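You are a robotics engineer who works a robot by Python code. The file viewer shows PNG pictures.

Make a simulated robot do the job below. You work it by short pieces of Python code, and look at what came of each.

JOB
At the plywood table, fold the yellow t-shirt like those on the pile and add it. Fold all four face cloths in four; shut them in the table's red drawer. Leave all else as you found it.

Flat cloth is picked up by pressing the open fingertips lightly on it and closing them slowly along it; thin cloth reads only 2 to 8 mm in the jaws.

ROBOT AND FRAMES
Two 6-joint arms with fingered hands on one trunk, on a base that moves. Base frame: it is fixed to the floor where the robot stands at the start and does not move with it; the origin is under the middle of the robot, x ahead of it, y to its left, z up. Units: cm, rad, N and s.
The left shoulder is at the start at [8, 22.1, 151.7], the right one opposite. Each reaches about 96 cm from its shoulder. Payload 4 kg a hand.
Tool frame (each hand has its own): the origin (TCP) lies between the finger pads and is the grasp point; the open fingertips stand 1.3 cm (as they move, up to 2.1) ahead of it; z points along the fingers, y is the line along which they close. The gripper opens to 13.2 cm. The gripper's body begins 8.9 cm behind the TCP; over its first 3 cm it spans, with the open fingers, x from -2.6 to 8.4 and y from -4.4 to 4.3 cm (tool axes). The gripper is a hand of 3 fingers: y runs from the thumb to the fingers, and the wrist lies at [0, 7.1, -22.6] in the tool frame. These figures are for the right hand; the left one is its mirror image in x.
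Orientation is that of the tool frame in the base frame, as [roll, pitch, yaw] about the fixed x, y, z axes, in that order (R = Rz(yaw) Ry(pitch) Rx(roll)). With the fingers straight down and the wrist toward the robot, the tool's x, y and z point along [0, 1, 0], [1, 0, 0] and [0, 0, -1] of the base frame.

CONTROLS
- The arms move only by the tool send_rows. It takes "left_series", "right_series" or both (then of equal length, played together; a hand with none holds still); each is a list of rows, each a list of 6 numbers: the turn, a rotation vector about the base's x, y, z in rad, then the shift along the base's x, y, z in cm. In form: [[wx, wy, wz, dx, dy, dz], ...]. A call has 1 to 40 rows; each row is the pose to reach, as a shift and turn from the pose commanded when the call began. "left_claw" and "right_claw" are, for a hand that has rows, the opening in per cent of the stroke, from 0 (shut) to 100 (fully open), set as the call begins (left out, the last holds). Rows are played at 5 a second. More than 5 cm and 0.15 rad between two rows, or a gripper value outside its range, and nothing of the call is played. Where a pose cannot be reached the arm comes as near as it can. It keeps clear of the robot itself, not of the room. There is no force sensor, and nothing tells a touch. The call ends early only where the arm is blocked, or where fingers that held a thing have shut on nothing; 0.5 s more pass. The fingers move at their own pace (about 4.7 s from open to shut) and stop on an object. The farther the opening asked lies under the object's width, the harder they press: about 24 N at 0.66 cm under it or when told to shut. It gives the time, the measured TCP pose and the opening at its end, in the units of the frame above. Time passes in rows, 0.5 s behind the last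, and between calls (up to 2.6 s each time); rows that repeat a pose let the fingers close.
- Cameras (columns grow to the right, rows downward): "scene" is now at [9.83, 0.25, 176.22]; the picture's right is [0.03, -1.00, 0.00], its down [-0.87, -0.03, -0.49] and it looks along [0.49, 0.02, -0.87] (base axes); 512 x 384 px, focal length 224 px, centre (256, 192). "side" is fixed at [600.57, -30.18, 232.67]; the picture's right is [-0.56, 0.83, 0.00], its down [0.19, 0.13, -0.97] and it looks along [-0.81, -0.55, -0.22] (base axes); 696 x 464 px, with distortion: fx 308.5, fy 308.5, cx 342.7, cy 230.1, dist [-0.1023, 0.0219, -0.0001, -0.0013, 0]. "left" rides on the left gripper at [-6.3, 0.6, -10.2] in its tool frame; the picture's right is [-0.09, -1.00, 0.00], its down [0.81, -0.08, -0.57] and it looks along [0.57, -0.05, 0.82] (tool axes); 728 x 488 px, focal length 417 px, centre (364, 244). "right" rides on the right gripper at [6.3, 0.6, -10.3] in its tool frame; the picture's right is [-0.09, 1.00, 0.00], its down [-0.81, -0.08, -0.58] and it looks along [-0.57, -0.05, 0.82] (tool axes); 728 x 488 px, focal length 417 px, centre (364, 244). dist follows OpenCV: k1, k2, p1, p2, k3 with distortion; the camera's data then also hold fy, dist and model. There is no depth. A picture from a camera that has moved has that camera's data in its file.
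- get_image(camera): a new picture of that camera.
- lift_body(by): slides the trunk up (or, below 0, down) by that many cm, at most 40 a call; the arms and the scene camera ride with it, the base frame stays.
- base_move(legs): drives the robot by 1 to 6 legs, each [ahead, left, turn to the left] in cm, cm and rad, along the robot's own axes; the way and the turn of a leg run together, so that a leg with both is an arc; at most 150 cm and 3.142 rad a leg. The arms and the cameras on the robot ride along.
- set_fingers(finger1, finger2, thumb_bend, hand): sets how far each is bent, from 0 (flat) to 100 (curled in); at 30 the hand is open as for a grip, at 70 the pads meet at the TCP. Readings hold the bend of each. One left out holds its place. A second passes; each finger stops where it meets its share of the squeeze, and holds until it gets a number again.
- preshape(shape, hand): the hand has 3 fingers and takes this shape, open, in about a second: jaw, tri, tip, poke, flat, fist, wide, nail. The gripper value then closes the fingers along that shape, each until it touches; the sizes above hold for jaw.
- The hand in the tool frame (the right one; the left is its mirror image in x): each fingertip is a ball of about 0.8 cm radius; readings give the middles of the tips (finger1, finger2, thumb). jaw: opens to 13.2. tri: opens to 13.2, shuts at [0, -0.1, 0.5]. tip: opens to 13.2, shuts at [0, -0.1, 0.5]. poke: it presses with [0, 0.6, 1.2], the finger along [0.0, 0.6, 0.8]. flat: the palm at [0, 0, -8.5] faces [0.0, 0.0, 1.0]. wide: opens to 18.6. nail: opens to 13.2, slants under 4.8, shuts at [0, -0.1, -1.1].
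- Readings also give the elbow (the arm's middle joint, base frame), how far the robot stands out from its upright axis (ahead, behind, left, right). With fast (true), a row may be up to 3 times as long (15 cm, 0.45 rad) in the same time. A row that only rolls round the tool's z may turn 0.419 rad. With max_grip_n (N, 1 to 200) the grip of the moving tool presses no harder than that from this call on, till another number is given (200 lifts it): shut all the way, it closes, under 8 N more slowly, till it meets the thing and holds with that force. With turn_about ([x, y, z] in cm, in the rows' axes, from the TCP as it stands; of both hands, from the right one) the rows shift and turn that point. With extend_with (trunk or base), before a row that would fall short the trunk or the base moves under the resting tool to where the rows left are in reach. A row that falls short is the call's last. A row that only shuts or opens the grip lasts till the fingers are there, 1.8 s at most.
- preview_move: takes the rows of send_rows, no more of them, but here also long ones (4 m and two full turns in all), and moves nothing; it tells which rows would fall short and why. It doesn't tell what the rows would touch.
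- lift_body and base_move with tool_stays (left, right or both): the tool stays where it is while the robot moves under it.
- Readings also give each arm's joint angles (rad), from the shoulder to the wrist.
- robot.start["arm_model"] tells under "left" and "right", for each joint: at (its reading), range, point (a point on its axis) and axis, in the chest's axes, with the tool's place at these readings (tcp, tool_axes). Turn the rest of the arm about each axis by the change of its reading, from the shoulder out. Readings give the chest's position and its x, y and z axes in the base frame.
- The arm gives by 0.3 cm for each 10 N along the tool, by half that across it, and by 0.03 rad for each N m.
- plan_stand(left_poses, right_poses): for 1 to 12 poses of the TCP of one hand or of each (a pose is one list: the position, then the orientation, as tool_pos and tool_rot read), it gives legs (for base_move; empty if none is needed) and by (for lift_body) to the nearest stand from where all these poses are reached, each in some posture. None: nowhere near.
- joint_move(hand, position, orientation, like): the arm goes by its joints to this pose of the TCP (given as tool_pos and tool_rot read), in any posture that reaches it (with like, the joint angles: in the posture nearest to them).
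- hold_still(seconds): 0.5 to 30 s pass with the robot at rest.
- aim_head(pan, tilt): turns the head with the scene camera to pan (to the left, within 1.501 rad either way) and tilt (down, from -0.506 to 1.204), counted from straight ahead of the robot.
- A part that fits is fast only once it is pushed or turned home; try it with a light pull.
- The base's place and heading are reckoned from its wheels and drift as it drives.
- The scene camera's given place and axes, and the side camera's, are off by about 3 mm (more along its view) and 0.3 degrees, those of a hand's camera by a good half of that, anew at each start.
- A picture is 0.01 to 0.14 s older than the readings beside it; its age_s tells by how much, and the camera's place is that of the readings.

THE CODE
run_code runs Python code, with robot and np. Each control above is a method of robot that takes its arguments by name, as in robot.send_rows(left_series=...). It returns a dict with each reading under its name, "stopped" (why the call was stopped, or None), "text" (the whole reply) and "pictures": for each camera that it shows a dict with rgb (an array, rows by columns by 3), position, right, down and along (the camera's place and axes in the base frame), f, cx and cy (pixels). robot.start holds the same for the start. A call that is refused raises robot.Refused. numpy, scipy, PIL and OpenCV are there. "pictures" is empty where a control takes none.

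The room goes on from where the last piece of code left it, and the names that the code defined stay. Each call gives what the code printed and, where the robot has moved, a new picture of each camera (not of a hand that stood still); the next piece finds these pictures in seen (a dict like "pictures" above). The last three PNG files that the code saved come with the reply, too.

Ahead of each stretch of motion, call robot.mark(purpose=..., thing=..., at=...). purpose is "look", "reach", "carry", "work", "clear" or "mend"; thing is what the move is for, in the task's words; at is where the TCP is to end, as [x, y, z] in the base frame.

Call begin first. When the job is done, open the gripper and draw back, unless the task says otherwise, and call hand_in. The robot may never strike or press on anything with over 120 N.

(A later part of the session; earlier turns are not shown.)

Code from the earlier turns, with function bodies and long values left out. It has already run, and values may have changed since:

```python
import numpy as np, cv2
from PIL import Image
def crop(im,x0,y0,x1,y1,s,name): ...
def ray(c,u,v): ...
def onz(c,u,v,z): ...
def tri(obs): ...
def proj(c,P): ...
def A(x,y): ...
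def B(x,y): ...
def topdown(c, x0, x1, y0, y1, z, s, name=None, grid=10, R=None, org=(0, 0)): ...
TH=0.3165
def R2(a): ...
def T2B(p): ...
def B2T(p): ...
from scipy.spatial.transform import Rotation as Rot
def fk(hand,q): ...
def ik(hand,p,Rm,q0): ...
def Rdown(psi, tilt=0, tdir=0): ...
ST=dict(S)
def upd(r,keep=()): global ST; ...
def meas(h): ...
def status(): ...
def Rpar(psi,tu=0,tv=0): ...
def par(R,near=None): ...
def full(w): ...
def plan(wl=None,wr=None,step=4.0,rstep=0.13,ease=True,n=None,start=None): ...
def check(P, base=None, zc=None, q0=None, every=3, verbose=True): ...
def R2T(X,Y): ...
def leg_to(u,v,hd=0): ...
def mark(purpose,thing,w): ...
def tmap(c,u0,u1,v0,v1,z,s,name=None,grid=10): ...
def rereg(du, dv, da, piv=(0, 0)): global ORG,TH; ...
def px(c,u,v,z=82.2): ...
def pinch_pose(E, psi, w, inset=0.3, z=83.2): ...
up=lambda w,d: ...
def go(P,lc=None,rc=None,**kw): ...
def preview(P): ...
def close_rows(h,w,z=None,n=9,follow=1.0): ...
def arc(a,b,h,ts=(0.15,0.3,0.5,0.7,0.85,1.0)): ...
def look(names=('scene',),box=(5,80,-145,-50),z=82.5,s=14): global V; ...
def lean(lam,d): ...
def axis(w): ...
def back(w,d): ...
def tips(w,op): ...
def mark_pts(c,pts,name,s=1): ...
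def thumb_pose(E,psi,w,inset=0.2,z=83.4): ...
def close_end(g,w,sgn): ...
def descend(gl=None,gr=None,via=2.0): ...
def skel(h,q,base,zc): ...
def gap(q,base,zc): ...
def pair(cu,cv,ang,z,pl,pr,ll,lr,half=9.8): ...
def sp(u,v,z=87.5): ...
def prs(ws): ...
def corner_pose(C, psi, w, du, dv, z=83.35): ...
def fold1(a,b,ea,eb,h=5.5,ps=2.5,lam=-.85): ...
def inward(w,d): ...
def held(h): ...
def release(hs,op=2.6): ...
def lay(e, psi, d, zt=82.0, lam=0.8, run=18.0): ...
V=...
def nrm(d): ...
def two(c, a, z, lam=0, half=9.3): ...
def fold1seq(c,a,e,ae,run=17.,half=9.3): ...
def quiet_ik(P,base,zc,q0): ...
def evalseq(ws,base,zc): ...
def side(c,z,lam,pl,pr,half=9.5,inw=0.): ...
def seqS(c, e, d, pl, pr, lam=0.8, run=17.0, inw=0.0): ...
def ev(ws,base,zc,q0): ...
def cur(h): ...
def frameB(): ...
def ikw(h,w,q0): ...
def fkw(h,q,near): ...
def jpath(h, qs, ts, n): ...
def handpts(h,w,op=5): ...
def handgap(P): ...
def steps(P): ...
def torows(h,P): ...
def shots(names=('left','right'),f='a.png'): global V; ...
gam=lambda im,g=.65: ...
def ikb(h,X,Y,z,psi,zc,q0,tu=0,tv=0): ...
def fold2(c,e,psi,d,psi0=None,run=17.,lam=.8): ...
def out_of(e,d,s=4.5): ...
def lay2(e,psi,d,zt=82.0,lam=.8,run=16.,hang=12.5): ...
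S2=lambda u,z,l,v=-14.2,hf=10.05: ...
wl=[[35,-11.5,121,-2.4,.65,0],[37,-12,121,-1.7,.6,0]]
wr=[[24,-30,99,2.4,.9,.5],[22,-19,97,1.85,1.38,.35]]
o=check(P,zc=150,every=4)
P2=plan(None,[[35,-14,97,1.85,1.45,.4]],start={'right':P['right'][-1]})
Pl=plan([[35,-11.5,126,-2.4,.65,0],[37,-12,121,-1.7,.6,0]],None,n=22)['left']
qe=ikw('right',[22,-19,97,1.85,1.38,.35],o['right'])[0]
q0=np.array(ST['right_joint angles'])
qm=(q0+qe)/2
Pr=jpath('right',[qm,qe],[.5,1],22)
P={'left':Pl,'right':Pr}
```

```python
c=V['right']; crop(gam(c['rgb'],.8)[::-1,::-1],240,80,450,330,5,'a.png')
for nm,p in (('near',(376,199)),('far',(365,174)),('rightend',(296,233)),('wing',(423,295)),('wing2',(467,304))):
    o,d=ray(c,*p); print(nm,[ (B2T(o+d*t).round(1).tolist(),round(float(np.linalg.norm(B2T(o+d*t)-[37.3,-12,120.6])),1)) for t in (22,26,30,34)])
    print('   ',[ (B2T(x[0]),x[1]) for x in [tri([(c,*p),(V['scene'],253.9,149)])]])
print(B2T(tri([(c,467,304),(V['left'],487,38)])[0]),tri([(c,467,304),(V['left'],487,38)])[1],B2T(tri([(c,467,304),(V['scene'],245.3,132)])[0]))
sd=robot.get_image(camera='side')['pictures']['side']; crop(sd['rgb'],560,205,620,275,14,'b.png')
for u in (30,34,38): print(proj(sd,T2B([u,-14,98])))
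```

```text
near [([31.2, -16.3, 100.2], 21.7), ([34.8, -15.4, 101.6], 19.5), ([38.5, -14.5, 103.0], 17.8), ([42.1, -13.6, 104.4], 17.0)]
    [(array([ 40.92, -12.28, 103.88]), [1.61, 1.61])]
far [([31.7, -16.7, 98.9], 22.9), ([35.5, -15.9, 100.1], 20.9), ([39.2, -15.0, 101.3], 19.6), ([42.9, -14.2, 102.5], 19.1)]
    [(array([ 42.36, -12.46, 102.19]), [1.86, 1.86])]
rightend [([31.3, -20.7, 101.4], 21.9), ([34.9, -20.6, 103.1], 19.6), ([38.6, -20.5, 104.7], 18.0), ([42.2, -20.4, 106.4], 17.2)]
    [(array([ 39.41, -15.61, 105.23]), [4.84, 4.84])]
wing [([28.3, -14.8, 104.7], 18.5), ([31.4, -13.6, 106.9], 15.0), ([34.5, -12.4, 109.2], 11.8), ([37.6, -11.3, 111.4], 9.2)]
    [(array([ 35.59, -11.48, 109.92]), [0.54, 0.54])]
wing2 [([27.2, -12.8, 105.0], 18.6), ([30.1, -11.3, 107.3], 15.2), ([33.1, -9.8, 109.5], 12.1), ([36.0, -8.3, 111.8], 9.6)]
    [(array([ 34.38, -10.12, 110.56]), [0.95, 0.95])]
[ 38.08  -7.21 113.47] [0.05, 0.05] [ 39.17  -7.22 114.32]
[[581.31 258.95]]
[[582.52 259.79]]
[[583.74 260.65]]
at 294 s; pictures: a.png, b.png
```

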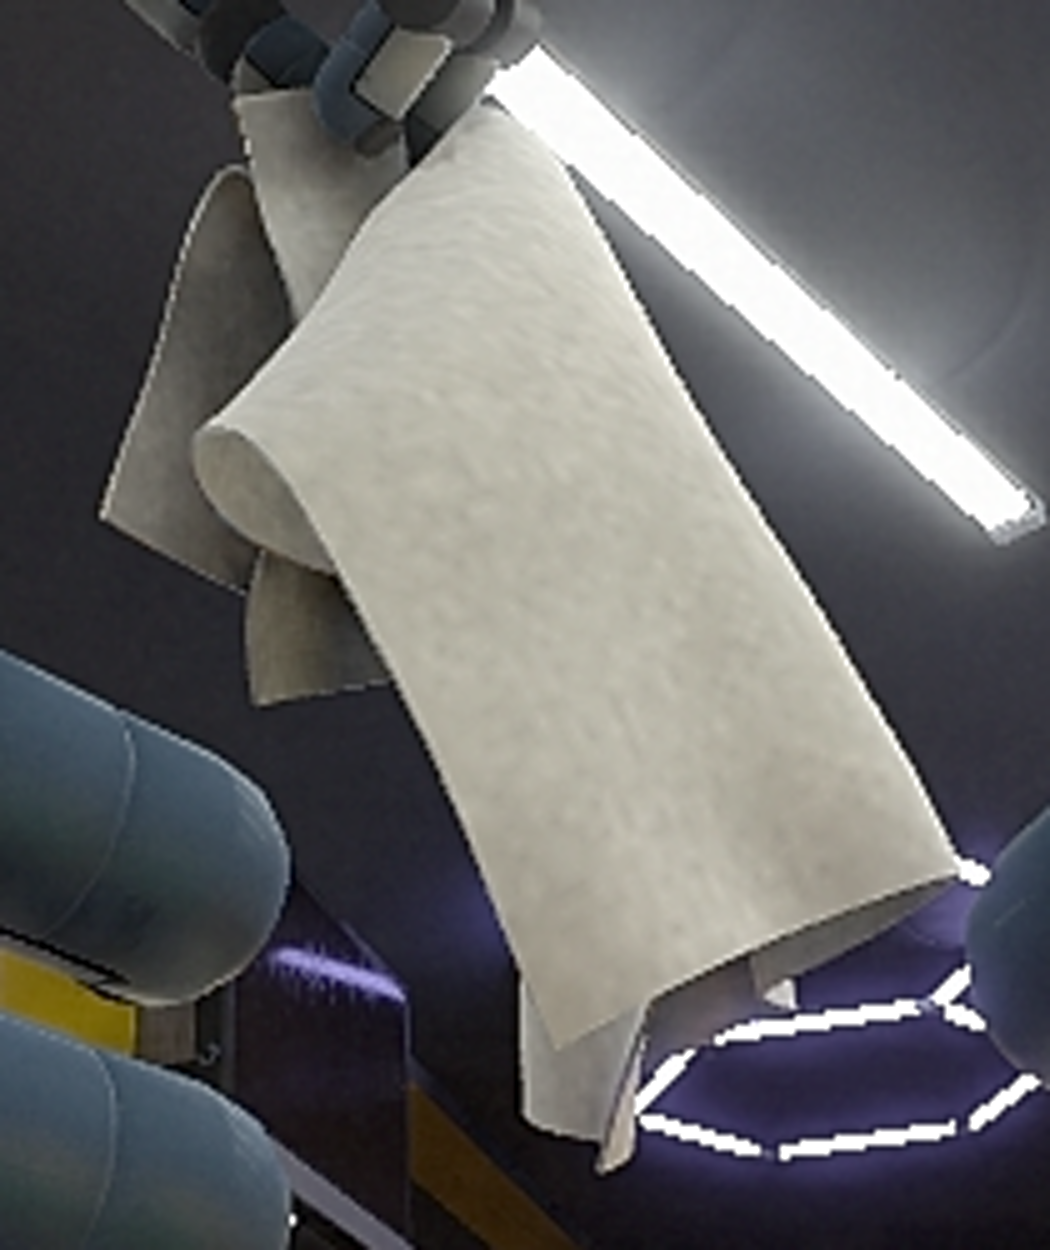

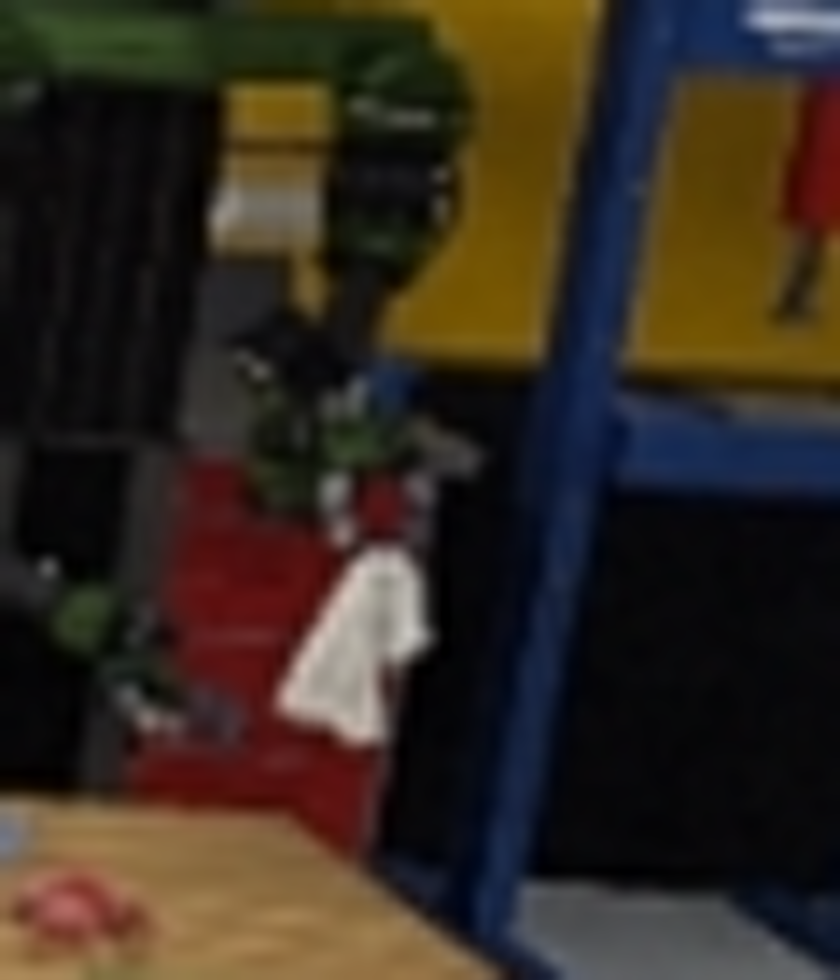

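```python
c_old=V['right']
def aim(p,hd,lam,roll=0.):
    # fingers point along heading hd, lam from straight down; roll 0: the two fingers on top
    return np.r_[p,hd+roll,lean(lam,hd)]
pre=aim([21.5,-14.5,97.3],-.3,1.85)
P=plan(None,[pre],step=3,rstep=.135); check(P,every=4)
if preview(P):
    mark('mend','white face cloth',[30,-16.5,100])
    r=go(P); shots(('right',)); Image.fromarray(cv2.resize(gam(V['right']['rgb'],.8),None,fx=2,fy=2)).save('a.png')
```

```text
r 0 [ 21.99 -18.92  97.01   1.81   1.39   0.33] [-0.77 -0.24  1.55 -1.55 -1.22  0.14] e 0.00 m 0.79
r 4 [ 21.89 -18.    97.07   1.37   1.47   0.15] [-0.85 -0.18  1.53 -1.33 -1.38  0.35] e 0.00 m 0.62
r 8 [ 21.78 -17.    97.13   0.89   1.55  -0.05] [-0.9  -0.11  1.49 -1.17 -1.45  0.68] e 0.00 m 0.56
r 12 [ 21.67 -16.    97.2    0.42   1.64  -0.25] [-0.93 -0.07  1.42 -1.1  -1.39  1.07] e 0.00 m 0.61
r 16 [ 21.56 -15.    97.27  -0.06   1.72  -0.45] [-0.96 -0.04  1.33 -1.15 -1.25  1.51] e 0.00 m 0.76
r 19 [ 21.5  -14.5   97.3   -0.3    1.77  -0.55] [-0.97 -0.01  1.26 -1.24 -1.17  1.76] e 0.00 m 0.84
right n 20 worst 0.00 margin 0.56 maxdq 0.12 elbow z 112
every row is in reach
at 298 s; pictures: scene, right, side, a.png
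```

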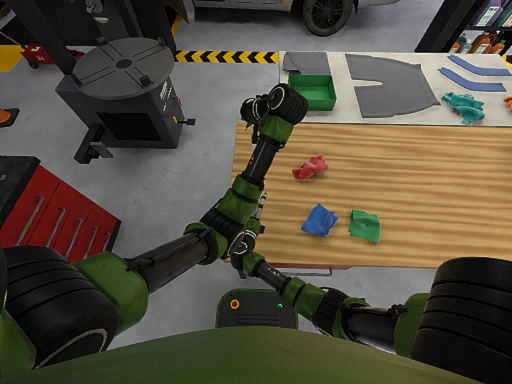

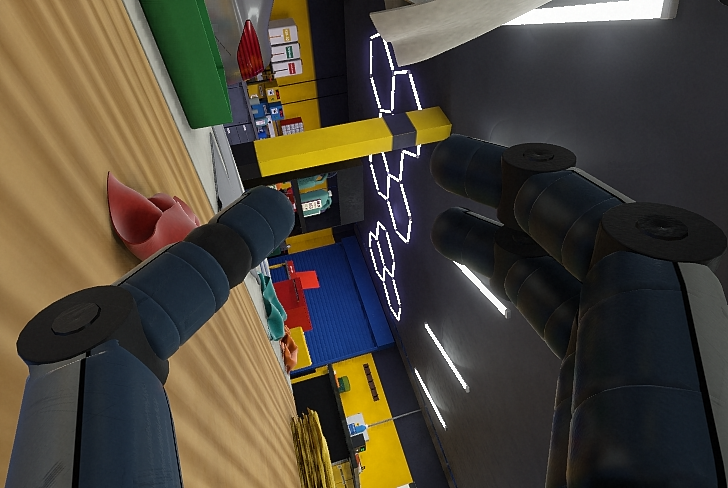

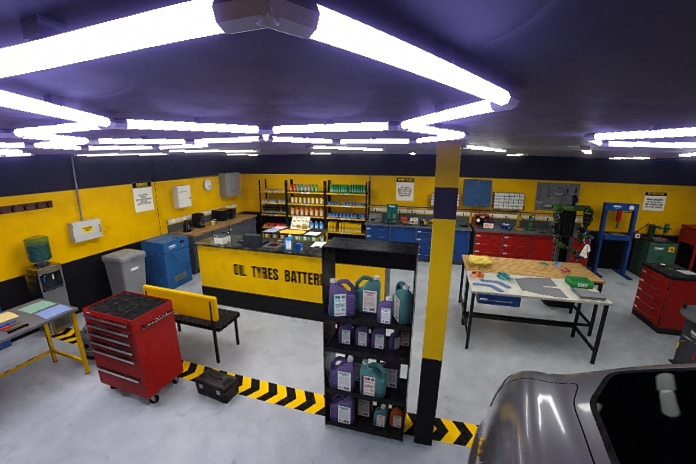

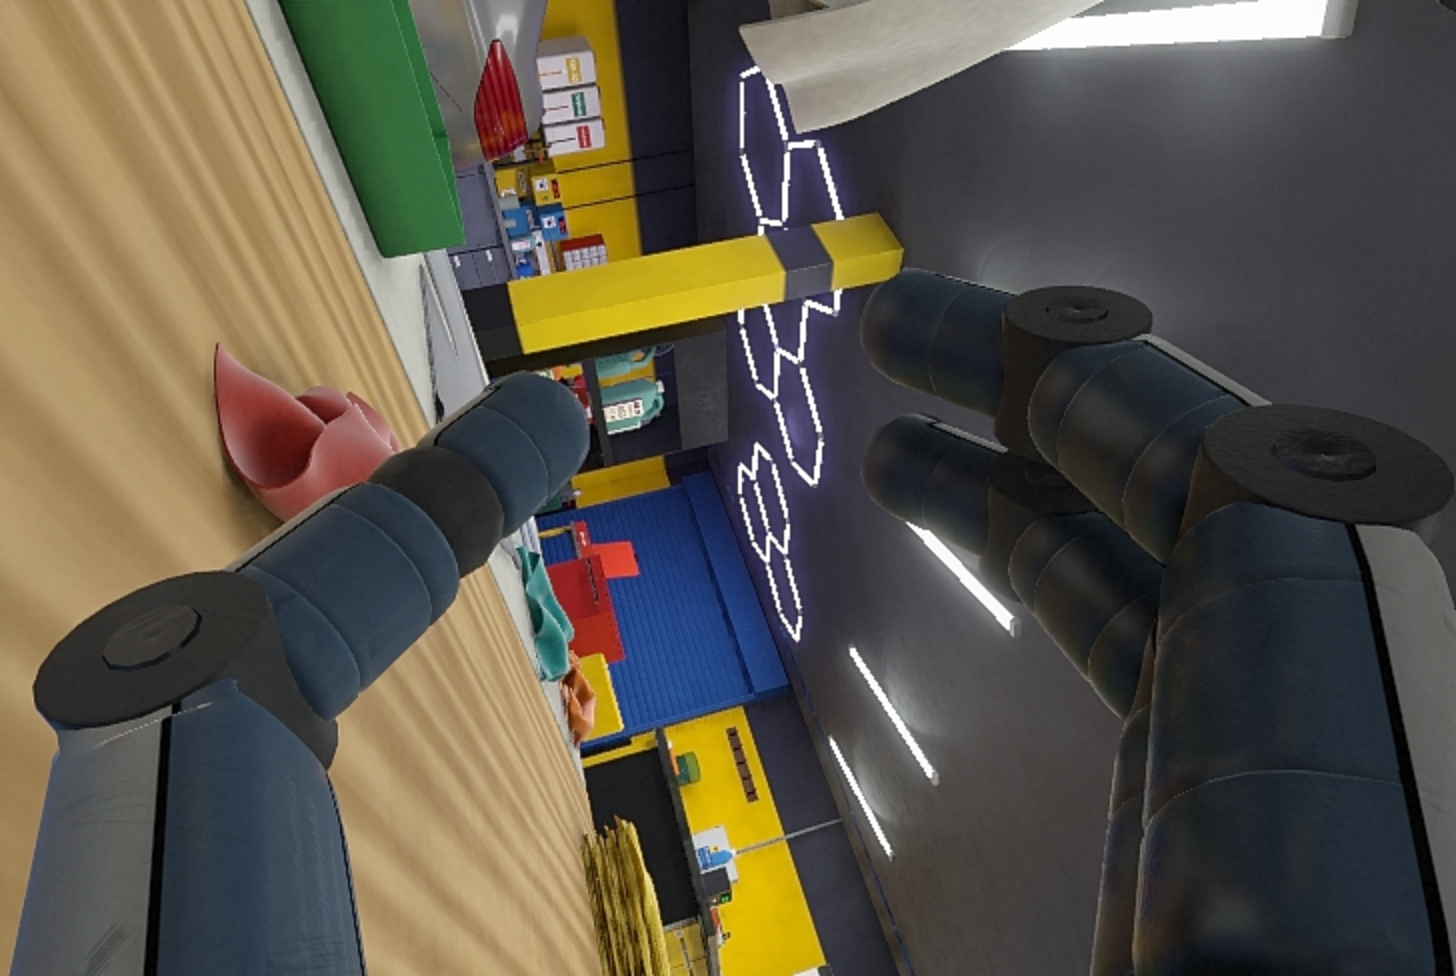

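```python
c=V['right']
def T3(obs):
    p,e=tri(obs); return B2T(p).round(2),e
print('corner',T3([(c_old,376,199),(c,370,13)]),'end',T3([(c_old,296,233),(c,399,65)]),'mid',T3([(c_old,356,208),(c,388,42)]))
print('far',T3([(c_old,365,174),(c,370,13)]))
crop(gam(c['rgb'],.7),340,0,560,90,6,'a.png')
for p in ((376,199),(365,174),(296,233)):
    o,d=ray(c_old,*p); print(p,[proj(c,o+d*t)[0].round(0).tolist() for t in (20,24,28,32,36)])
```

```text
corner (array([ 36.02, -15.12, 102.04]), [0.01, 0.01]) end (array([ 39.75, -20.44, 105.26]), [0.02, 0.02]) mid (array([ 35.67, -16.55, 102.65]), [0.3, 0.3])
far (array([ 37.08, -15.47, 101.49]), [0.83, 0.83])
(376, 199) [[359.0, 120.0], [366.0, 57.0], [371.0, 4.0], [376.0, -41.0], [380.0, -81.0]]
(365, 174) [[333.0, 125.0], [336.0, 64.0], [340.0, 13.0], [342.0, -31.0], [345.0, -69.0]]
(296, 233) [[381.0, 179.0], [388.0, 131.0], [394.0, 92.0], [399.0, 60.0], [403.0, 32.0]]
at 298 s; pictures: a.png
```

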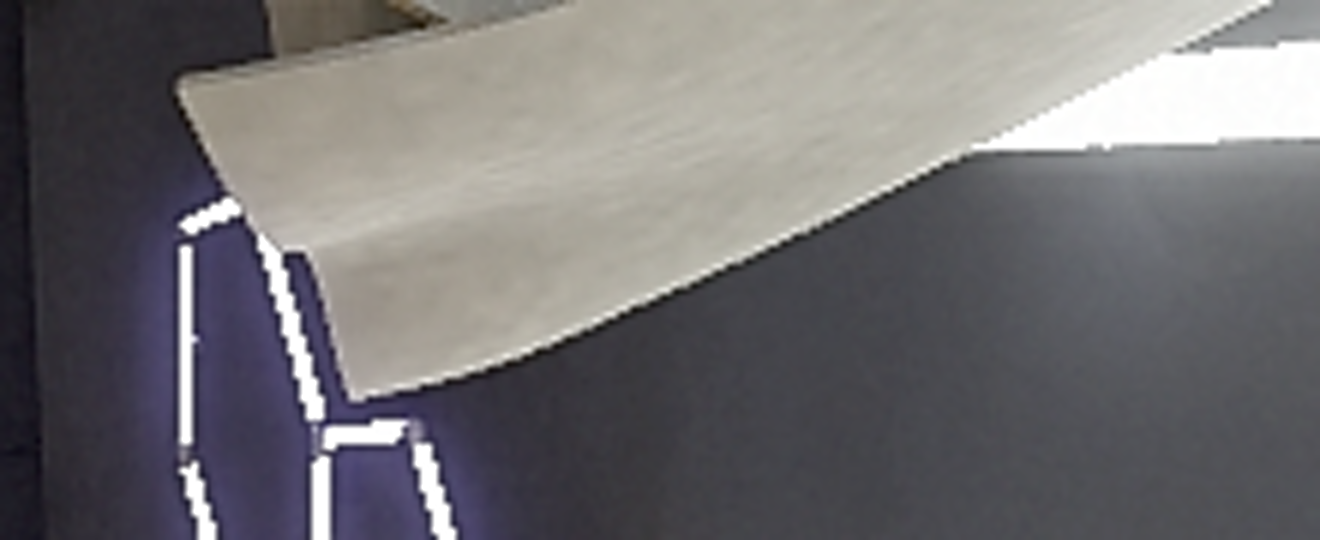

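```python
A_=np.array([36.02,-15.12,102.04]); bis=np.array([.32,-.22,.92])
def RT(w): return Rot.from_euler('z',-TH).as_matrix()@Rpar(*w[3:])
g=aim(A_+2.0*bis,-.42,2.0,-.9); R=RT(g); g[:3]-=.3*R[:,1]; print(g,R.T)
pre=g.copy(); pre[:3]-=4.2*R[:,2]
P=plan(None,[pre],step=3,rstep=.135); check(plan(None,[pre,g]),every=4)
if preview(P):
    r=go(P,rc=2.8/.132); shots(('right',)); c2=V['right']; mark_pts(c2,[A_,[39.75,-20.44,105.26],g[:3]],'a.png',2); status()
```

```text
[ 36.83 -15.38 103.71  -1.32   1.83  -0.82] [[-0.04  0.7   0.71]
 [-0.56 -0.61  0.57]
 [ 0.83 -0.37  0.42]]
r 0 [ 21.51 -14.46  97.3   -0.34   1.77  -0.56] [-0.97 -0.02  1.26 -1.25 -1.15  1.8 ] e 0.00 m 0.86
r 4 [ 22.85 -14.06  97.79  -0.79   1.8   -0.68] [-0.93  0.    1.18 -1.48 -0.94  2.27] e 0.00 m 0.74
r 8 [ 29.98 -13.82 100.55  -1.28   1.82  -0.81] [-0.75  0.14  1.   -1.99 -0.73  2.93] e 0.00 m 0.07
r 11 [ 36.83 -15.38 103.71  -1.32   1.83  -0.82] [-0.61  0.23  0.97 -2.09 -0.59  2.99] e 0.00 m 0.01
right n 12 worst 0.00 margin 0.00 maxdq 0.18 elbow z 112
every row is in reach
t 300.7 base(T) [-28.72 -13.74] -0.0 chest z 149.94
left T [ 37.07 -11.96 121.05] psi -1.70 tilt [0.6 0. ] w 0.0 dz cmd 0.05 q [-0.56  0.56  1.71 -1.02 -1.89 -1.45]
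right T [ 33.34 -13.78 102.09] psi -1.32 tilt [ 1.82 -0.81] w 2.67 dz cmd 0.13 q [-0.7   0.18  0.99 -2.05 -0.67  2.98]
at 301 s; pictures: scene, right, side, a.png
```

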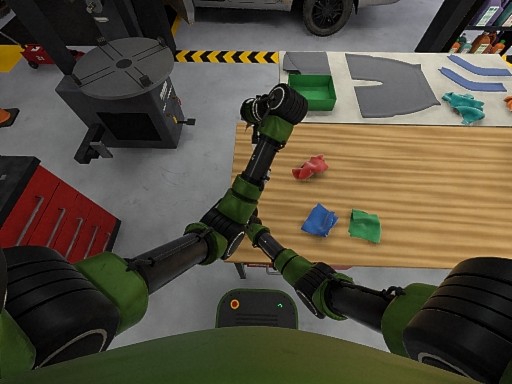

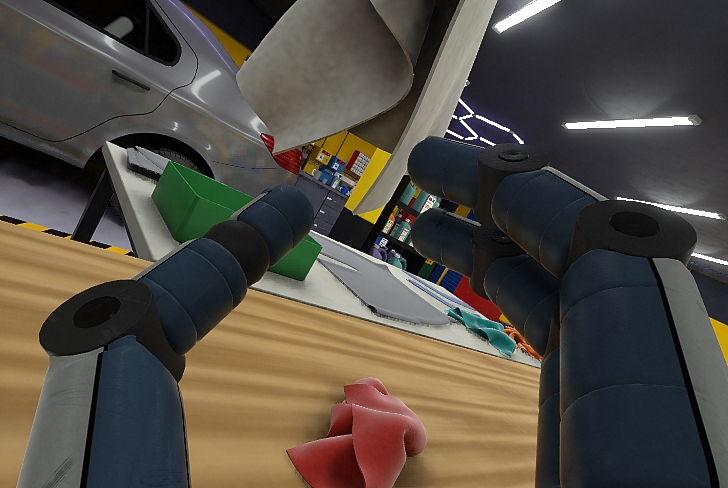

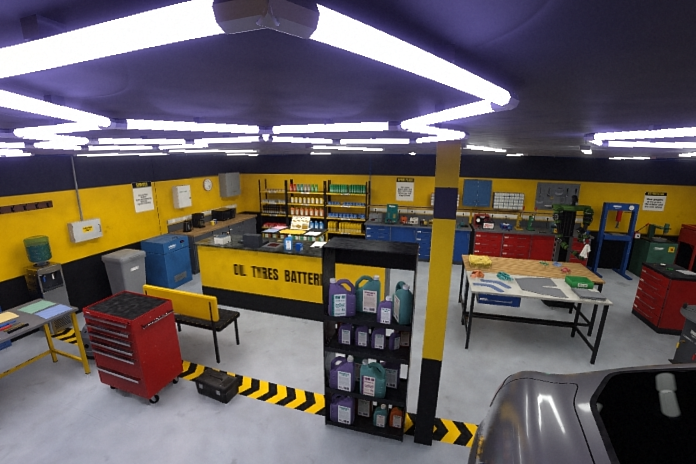

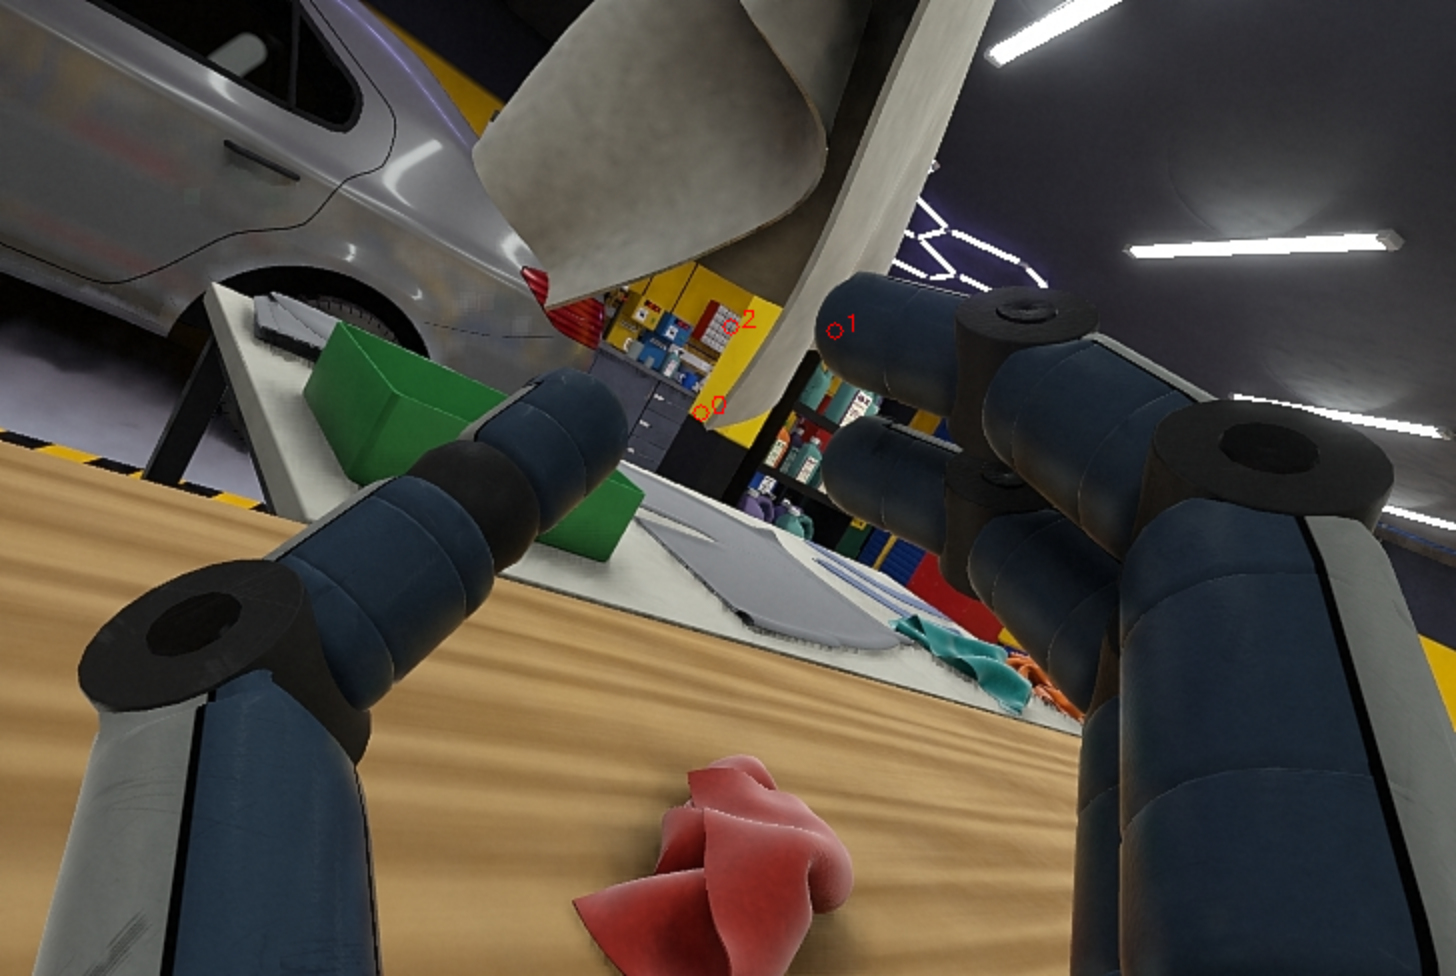

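```python
print(T3([(c2,353,214),(c_old,376,199)]),T3([(c2,273,153),(c_old,365,174)]))
g2=aim(g[:3]+.55*R[:,1]+.1*R[:,2]-.15*R[:,0],-.42,2.0,-.83)
P=plan(None,[g2],step=1.8,ease=False)
if preview(P):
    r=go(P); r=go({'right':np.array([g2])},rc=0); print(held('right'),ST['right_fingertips'])
```

```text
(array([ 35.74, -15.18, 101.91]), [0.03, 0.03]) (array([ 42.07, -14.43, 102.23]), [0.03, 0.03])
every row is in reach
[-0.19 -0.1 ] [[1.22, 0.41, 0.5], [-1.19, 0.43, 0.55], [0.06, -0.4, 0.48]]
at 304 s; pictures: scene, right, side
```

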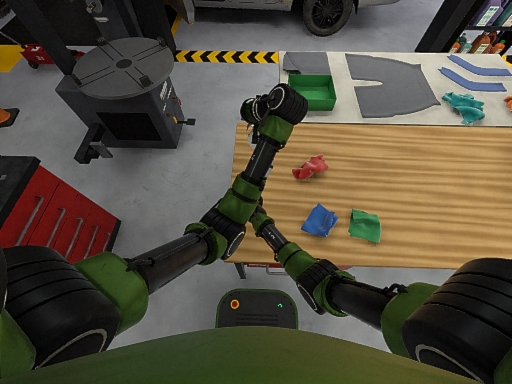

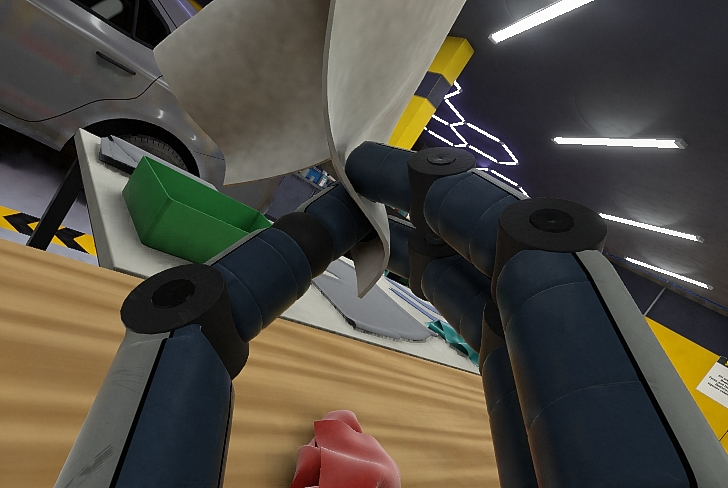

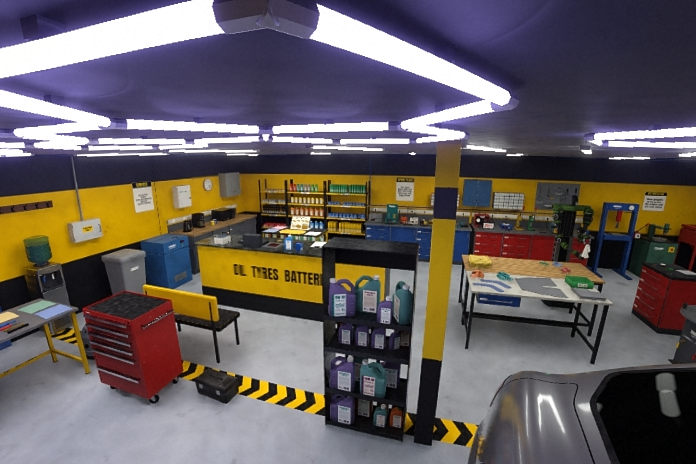

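```python
wl=[[37,-7,115,-2.0,.55,-.1]]; wr=[aim([36.5,-21,106.5],-.2,1.8,-.5),aim([37,-25,112],0,1.5,-.2)]
P=plan([[37,-10.5,119.5,-1.8,.58,-.03]]+wl,wr,step=3); o=check(P,verbose=False); print(handgap(P).min(),[round(float(np.linalg.norm(a[:3]-b[:3])),1) for a,b in zip(P['left'],P['right'])])
wl2=[[35,1,113,-2.4,.5,-.3],[31,7,100,-2.85,.3,-.85]]; wr2=[aim([37,-23,118],.1,1.3,0),aim([36,-19,121],.15,1.2,0)]
P2=plan(wl2,wr2,step=3.6,start={h:P[h][-1] for h in P}); check(P2,q0=o,every=4); print(handgap(P2).min())
if preview(P):
    mark('mend','white face cloth',wr2[-1])
    r=go(P); release(['left'],3.0)
    if preview(P2):
        r=go(P2); shots(('left','right')); Image.fromarray(cv2.resize(gam(V['left']['rgb'],.8)[::-1,::-1],None,fx=2,fy=2)).save('a.png'); crop(V['scene']['rgb'],205,90,325,220,9,'c.png')
```

```text
left n 13 worst 0.00 margin 0.13 maxdq 0.05 elbow z 117
right n 13 worst 0.00 margin 0.23 maxdq 0.32 elbow z 112
10.569202028616445 [17.5, 17.5, 17.4, 17.2, 16.9, 16.8, 16.7, 16.6, 16.6, 16.8, 17.4, 17.9, 18.2]
l 0 [ 36.85  -6.24 114.98  -2.04   0.55  -0.11] [-0.41  0.36  1.83 -0.8  -1.57 -1.69] e 0.00 m 0.44
l 4 [ 34.89   1.26 112.84  -2.42   0.5   -0.31] [-0.13  0.18  2.02 -0.35 -1.24 -2.13] e 0.00 m 0.55
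l 8 [ 32.32   5.97 105.4   -2.74   0.38  -0.65] [ 0.2   0.07  1.86  0.43 -0.98 -2.71] e 0.00 m 0.29
l 11 [ 31.     7.   100.    -2.85   0.3   -0.85] [ 0.31  0.08  1.65  0.8  -0.95 -3.  ] e 0.93 m 0.00
left n 12 worst 0.93 margin 0.00 maxdq 0.21 elbow z 113
r 0 [ 37.   -24.85 112.6   -0.17   1.48   0.01] [-0.26  0.    1.95 -0.07 -1.16  0.34] e 0.00 m 0.62
r 4 [ 37.   -22.89 118.14   0.1    1.29   0.13] [-0.28  0.16  2.05 -0.1  -1.62  0.14] e 0.00 m 0.38
r 8 [ 36.46 -20.32 120.64   0.15   1.2    0.17] [-0.32  0.26  2.06 -0.09 -1.81  0.13] e 0.00 m 0.19
r 11 [ 36.   -19.   121.     0.15   1.19   0.18] [-0.35  0.27  2.07 -0.1  -1.84  0.15] e 0.00 m 0.17
right n 12 worst 0.00 margin 0.17 maxdq 0.15 elbow z 112
10.876675279174858
every row is in reach
open [2.97]
left hand would fall short: row 12 (row 12: joint 6 at its end (1 is at the shoulder); short by 0.7 cm and 0.017 rad; another posture of the arm reaches the last pose; with extend_with the robot looks for a place from which the rows are in reach)
at 309 s; pictures: scene, right, left, side
```

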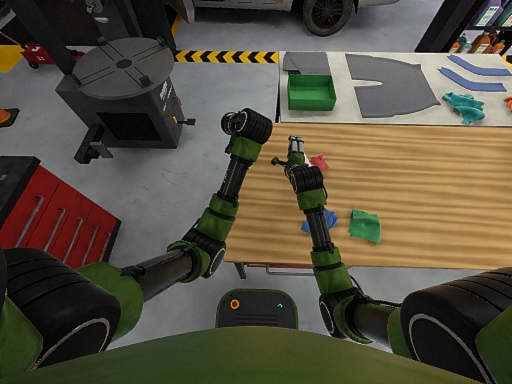

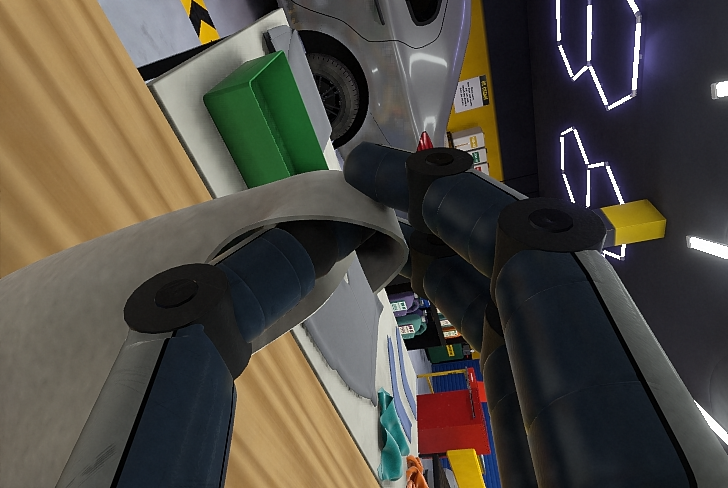

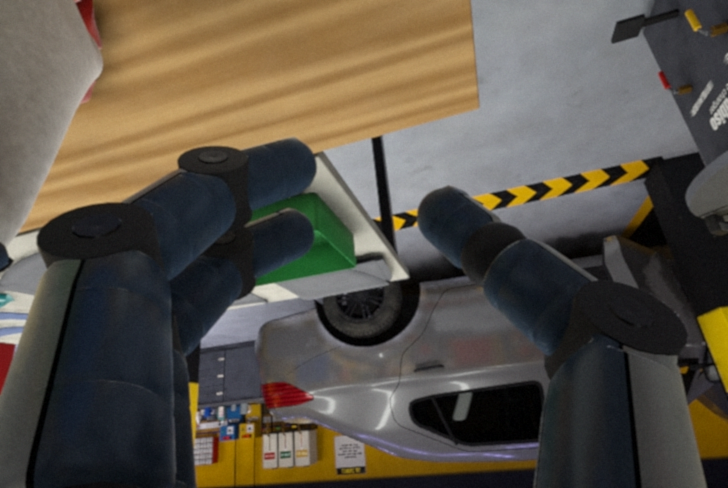

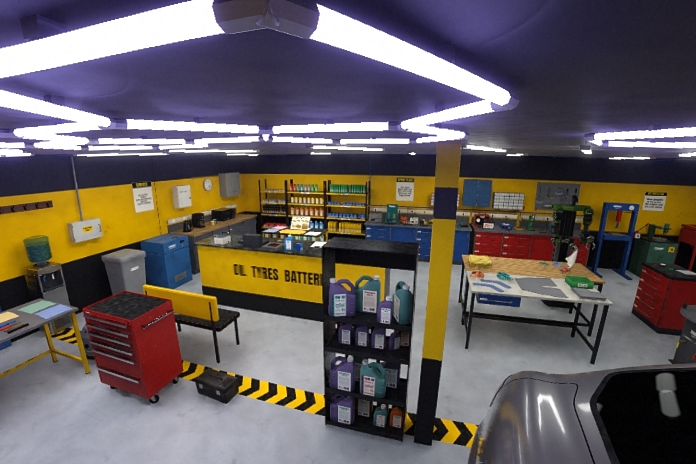

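```python
wl2=[[33,1,112,-2.3,.55,-.3],[26,4,100,-2.55,.55,-.75]]; wr2=[aim([37,-23,118],.1,1.3,0),aim([36,-19,121],.15,1.2,0)]
P2=plan(wl2,wr2,step=3.2); check(P2,verbose=False)
if preview(P2):
    r=go(P2); shots(('left','right')); Image.fromarray(cv2.resize(gam(V['left']['rgb'],.8)[::-1,::-1],None,fx=2,fy=2)).save('a.png'); crop(V['scene']['rgb'],225,90,345,220,9,'c.png')
```

```text
left n 10 worst 0.00 margin 0.39 maxdq 0.22 elbow z 112
right n 10 worst 0.00 margin 0.17 maxdq 0.16 elbow z 112
every row is in reach
at 315 s; pictures: scene, right, left, side, a.png, c.png
```

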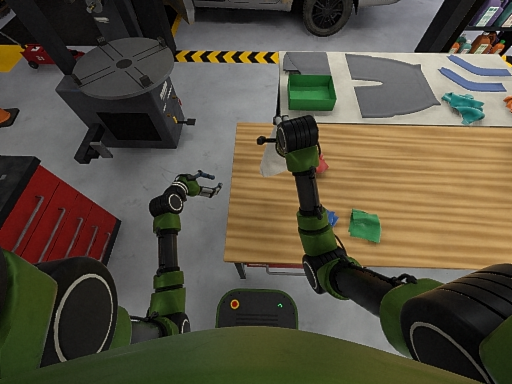

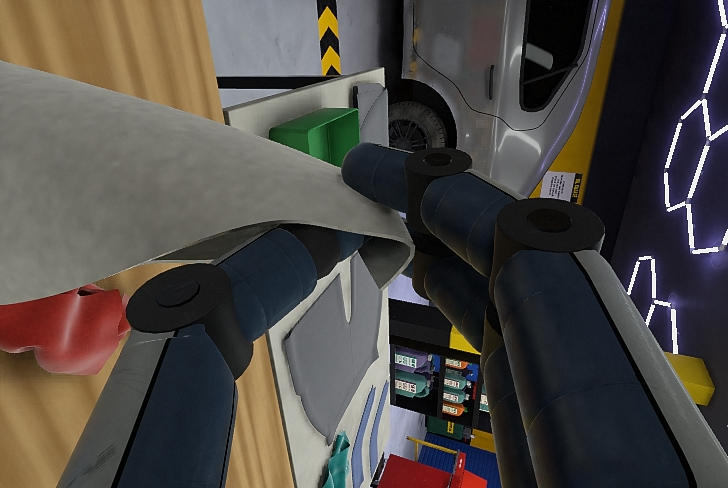

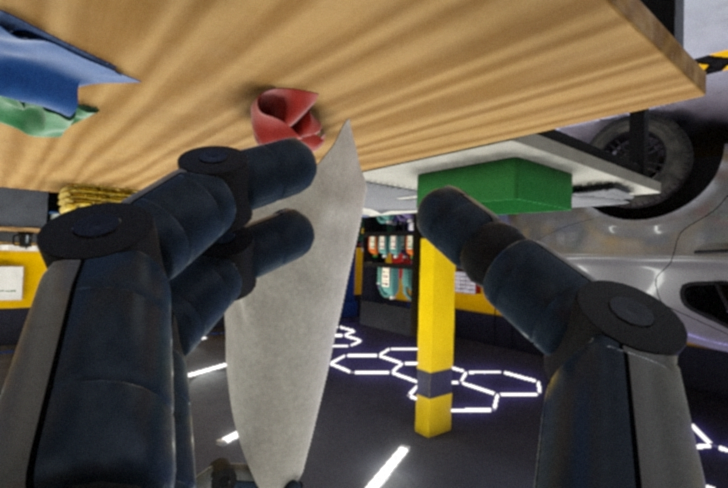

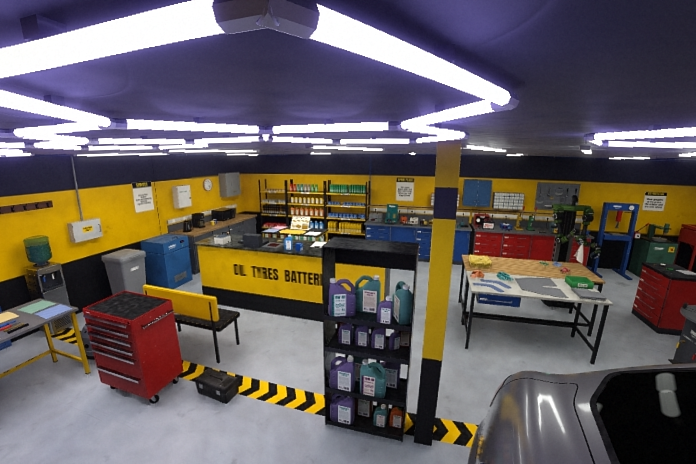

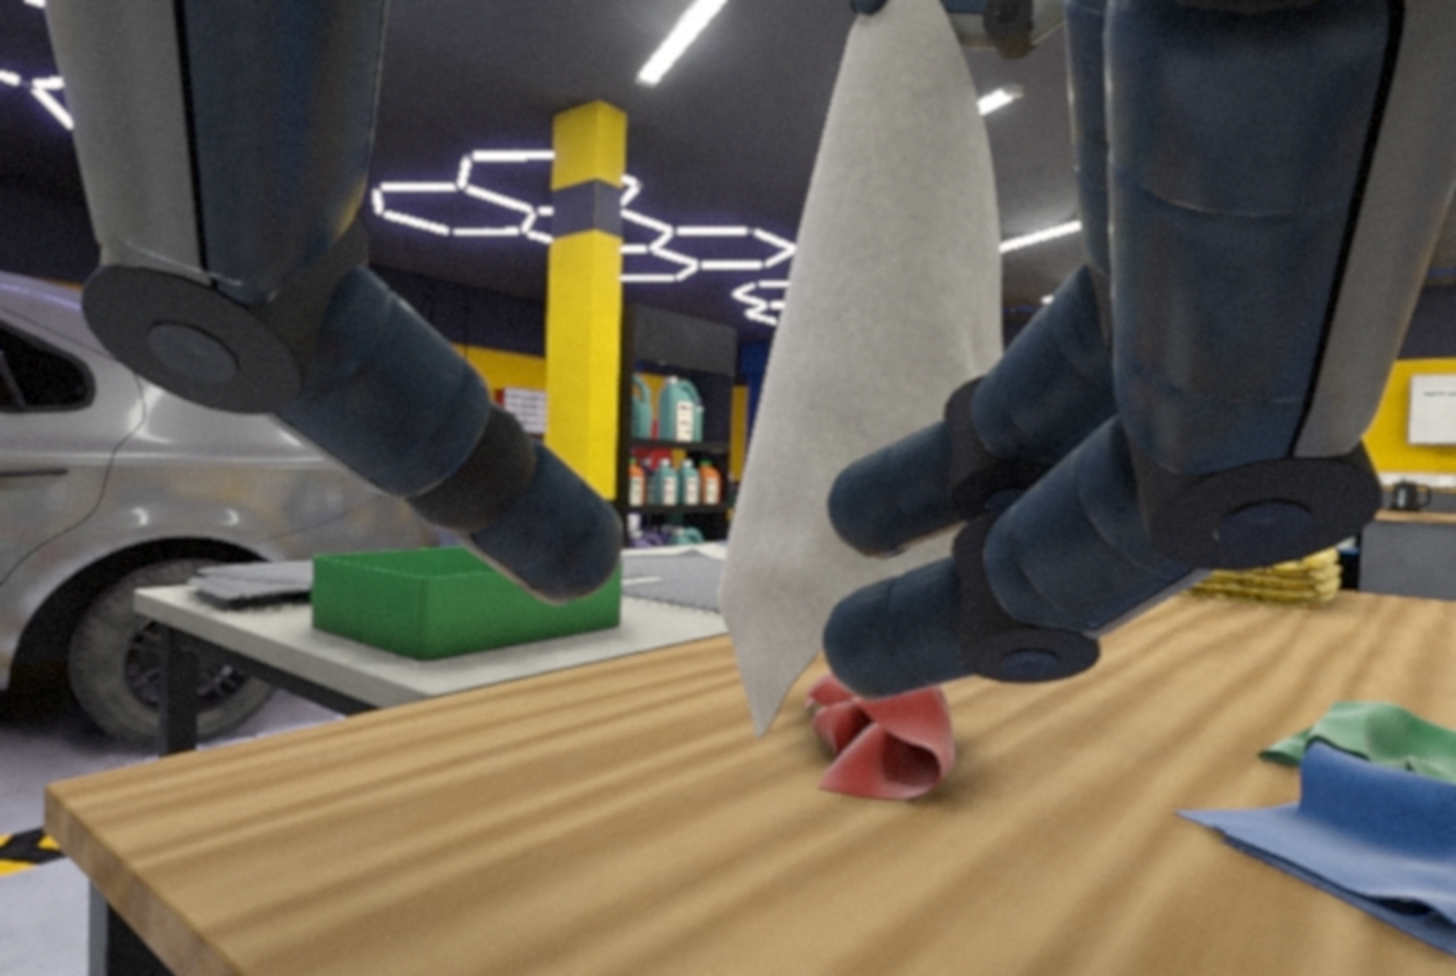

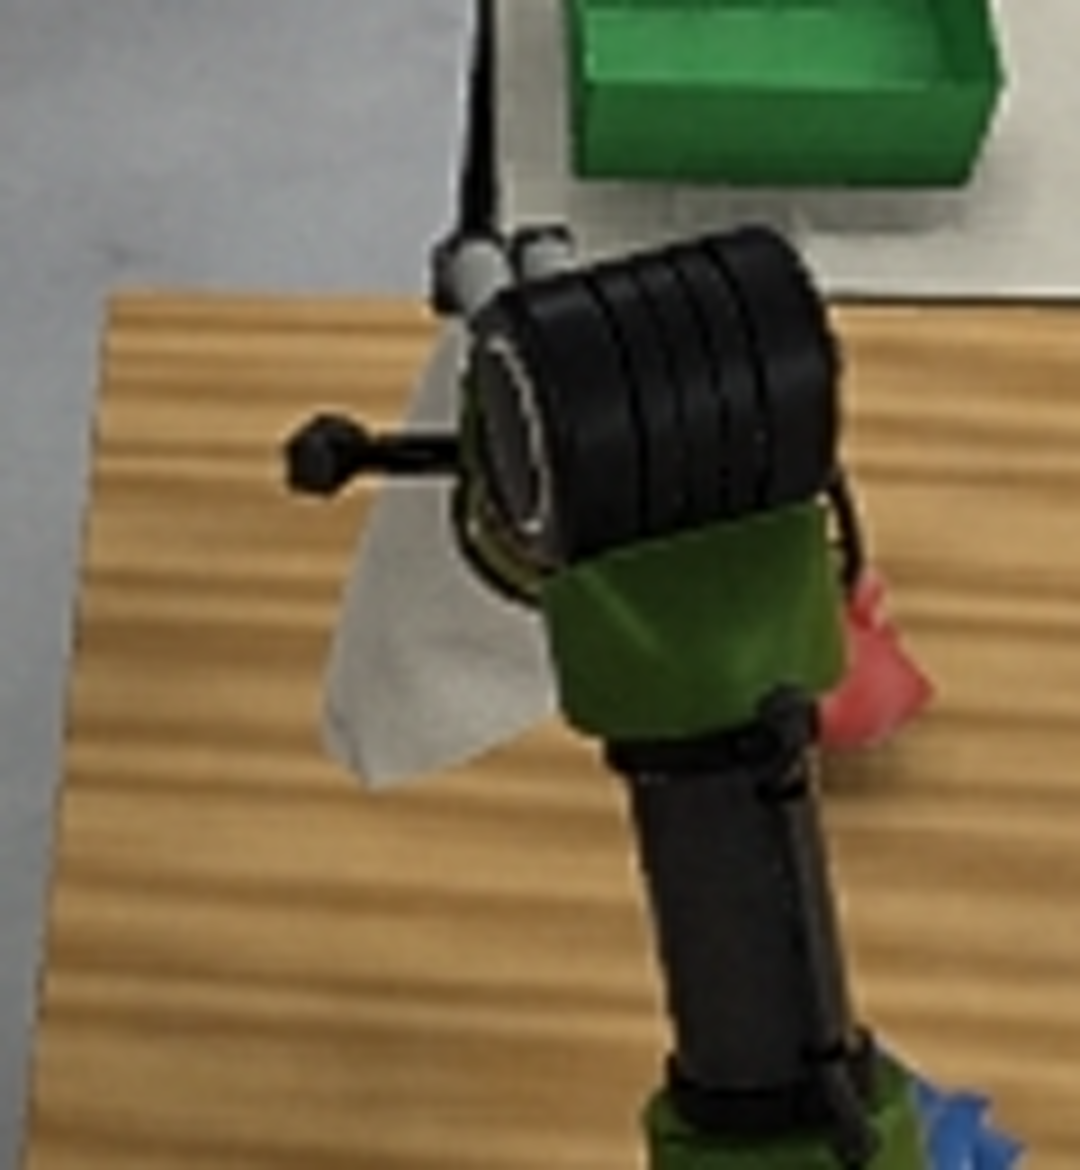

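```python
cL0=V['left']
wl=[[20,-6,98,-2.0,1.15,-.5]]; wr=[aim([37,-20,122.5],-.45,1.2,0.25)]
P=plan(wl,wr,step=3,rstep=.11); o=check(P,every=3); print(handgap(P).min(),gap(o,(-28.72,-13.74,0),150)[0])
if preview(P):
    r=go(P); shots(('left','right')); Image.fromarray(cv2.resize(gam(V['left']['rgb'],.8)[::-1,::-1],None,fx=2,fy=2)).save('a.png'); crop(V['scene']['rgb'],225,90,345,220,9,'c.png')
```

```text
l 0 [25.75  3.58 99.92 -2.53  0.58 -0.74] [ 0.18 -0.22  1.91  0.46 -0.64 -2.55] e 0.00 m 0.45
l 3 [23.75  0.25 99.25 -2.34  0.78 -0.66] [-0.04 -0.35  1.95 -0.22 -0.42 -1.76] e 0.00 m 0.62
l 6 [21.5  -3.5  98.5  -2.14  1.   -0.56] [-0.36 -0.42  1.9  -1.19 -0.61 -0.59] e 0.00 m 0.67
l 9 [20.   -6.   98.   -2.    1.15 -0.5 ] [-0.6  -0.4   1.82 -1.4  -0.89 -0.2 ] e 0.00 m 0.75
left n 10 worst 0.00 margin 0.45 maxdq 0.46 elbow z 113
r 0 [ 36.04 -19.04 121.06   0.14   1.18   0.15] [-0.36  0.28  2.06 -0.12 -1.86  0.17] e 0.00 m 0.15
r 3 [ 36.38 -19.38 121.56   0.02   1.15  -0.08] [-0.43  0.35  2.   -0.29 -1.95  0.29] e 0.00 m 0.05
r 6 [ 36.75 -19.75 122.12  -0.11   1.11  -0.35] [-0.51  0.42  1.89 -0.47 -2.01  0.43] e 0.23 m 0.00
r 9 [ 37.   -20.   122.5   -0.2    1.08  -0.52] [-0.55  0.45  1.8  -0.59 -2.01  0.52] e 0.65 m 0.00
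right n 10 worst 0.65 margin 0.00 maxdq 0.06 elbow z 115
26.67477743335322 25.035670055174617
right hand would fall short: row 8, 9, 10 (row 8: joint 5 at its end (1 is at the shoulder); short by 0.4 cm and 0.07 rad; the last pose is in reach with the trunk moved by 5.0 cm; with extend_with the robot looks for a place from which the rows are in reach)
at 317 s; pictures: scene, side
```

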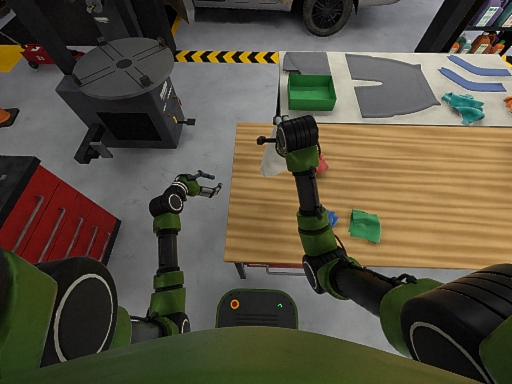

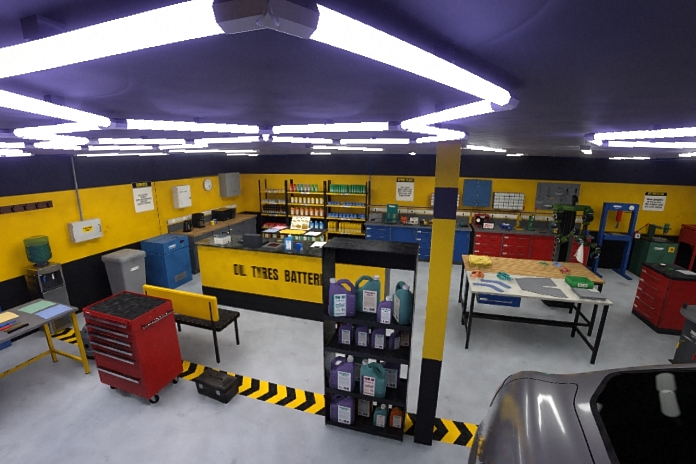

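```python
qe=ikw('left',[19,-8,98,-1.85,1.2,-.38],o['left'])[0]; q0=np.array(ST['left_joint angles']); qm=(q0+qe)/2; qm[5]=-.7
n=14
P={'left':jpath('left',[qm,qe],[.5,1],n),'right':plan(None,[aim([38,-21,122.5],-.65,1.36,0.1)],n=n)['right']}
o=check(P,verbose=False); steps(P); print(handgap(P).min(),gap(o,(-28.72,-13.74,0),150)[0],min(handpts('left',w)[:,2].min() for w in P['left']))
if preview(P):
    r=go(P); shots(('left','right')); Image.fromarray(cv2.resize(gam(V['left']['rgb'],.8)[::-1,::-1],None,fx=2,fy=2)).save('a.png'); crop(V['scene']['rgb'],225,90,345,220,9,'c.png')
```

```text
left n 14 worst 0.00 margin 0.46 maxdq 0.21 elbow z 112
right n 14 worst 0.00 margin 0.06 maxdq 0.06 elbow z 115
left max step 2.65 cm 0.135 rad
right max step 0.27 cm 0.069 rad
26.54110064715526 20.99413755178079 92.49607889919899
every row is in reach
at 321 s; pictures: scene, right, left, side, a.png, c.png
```

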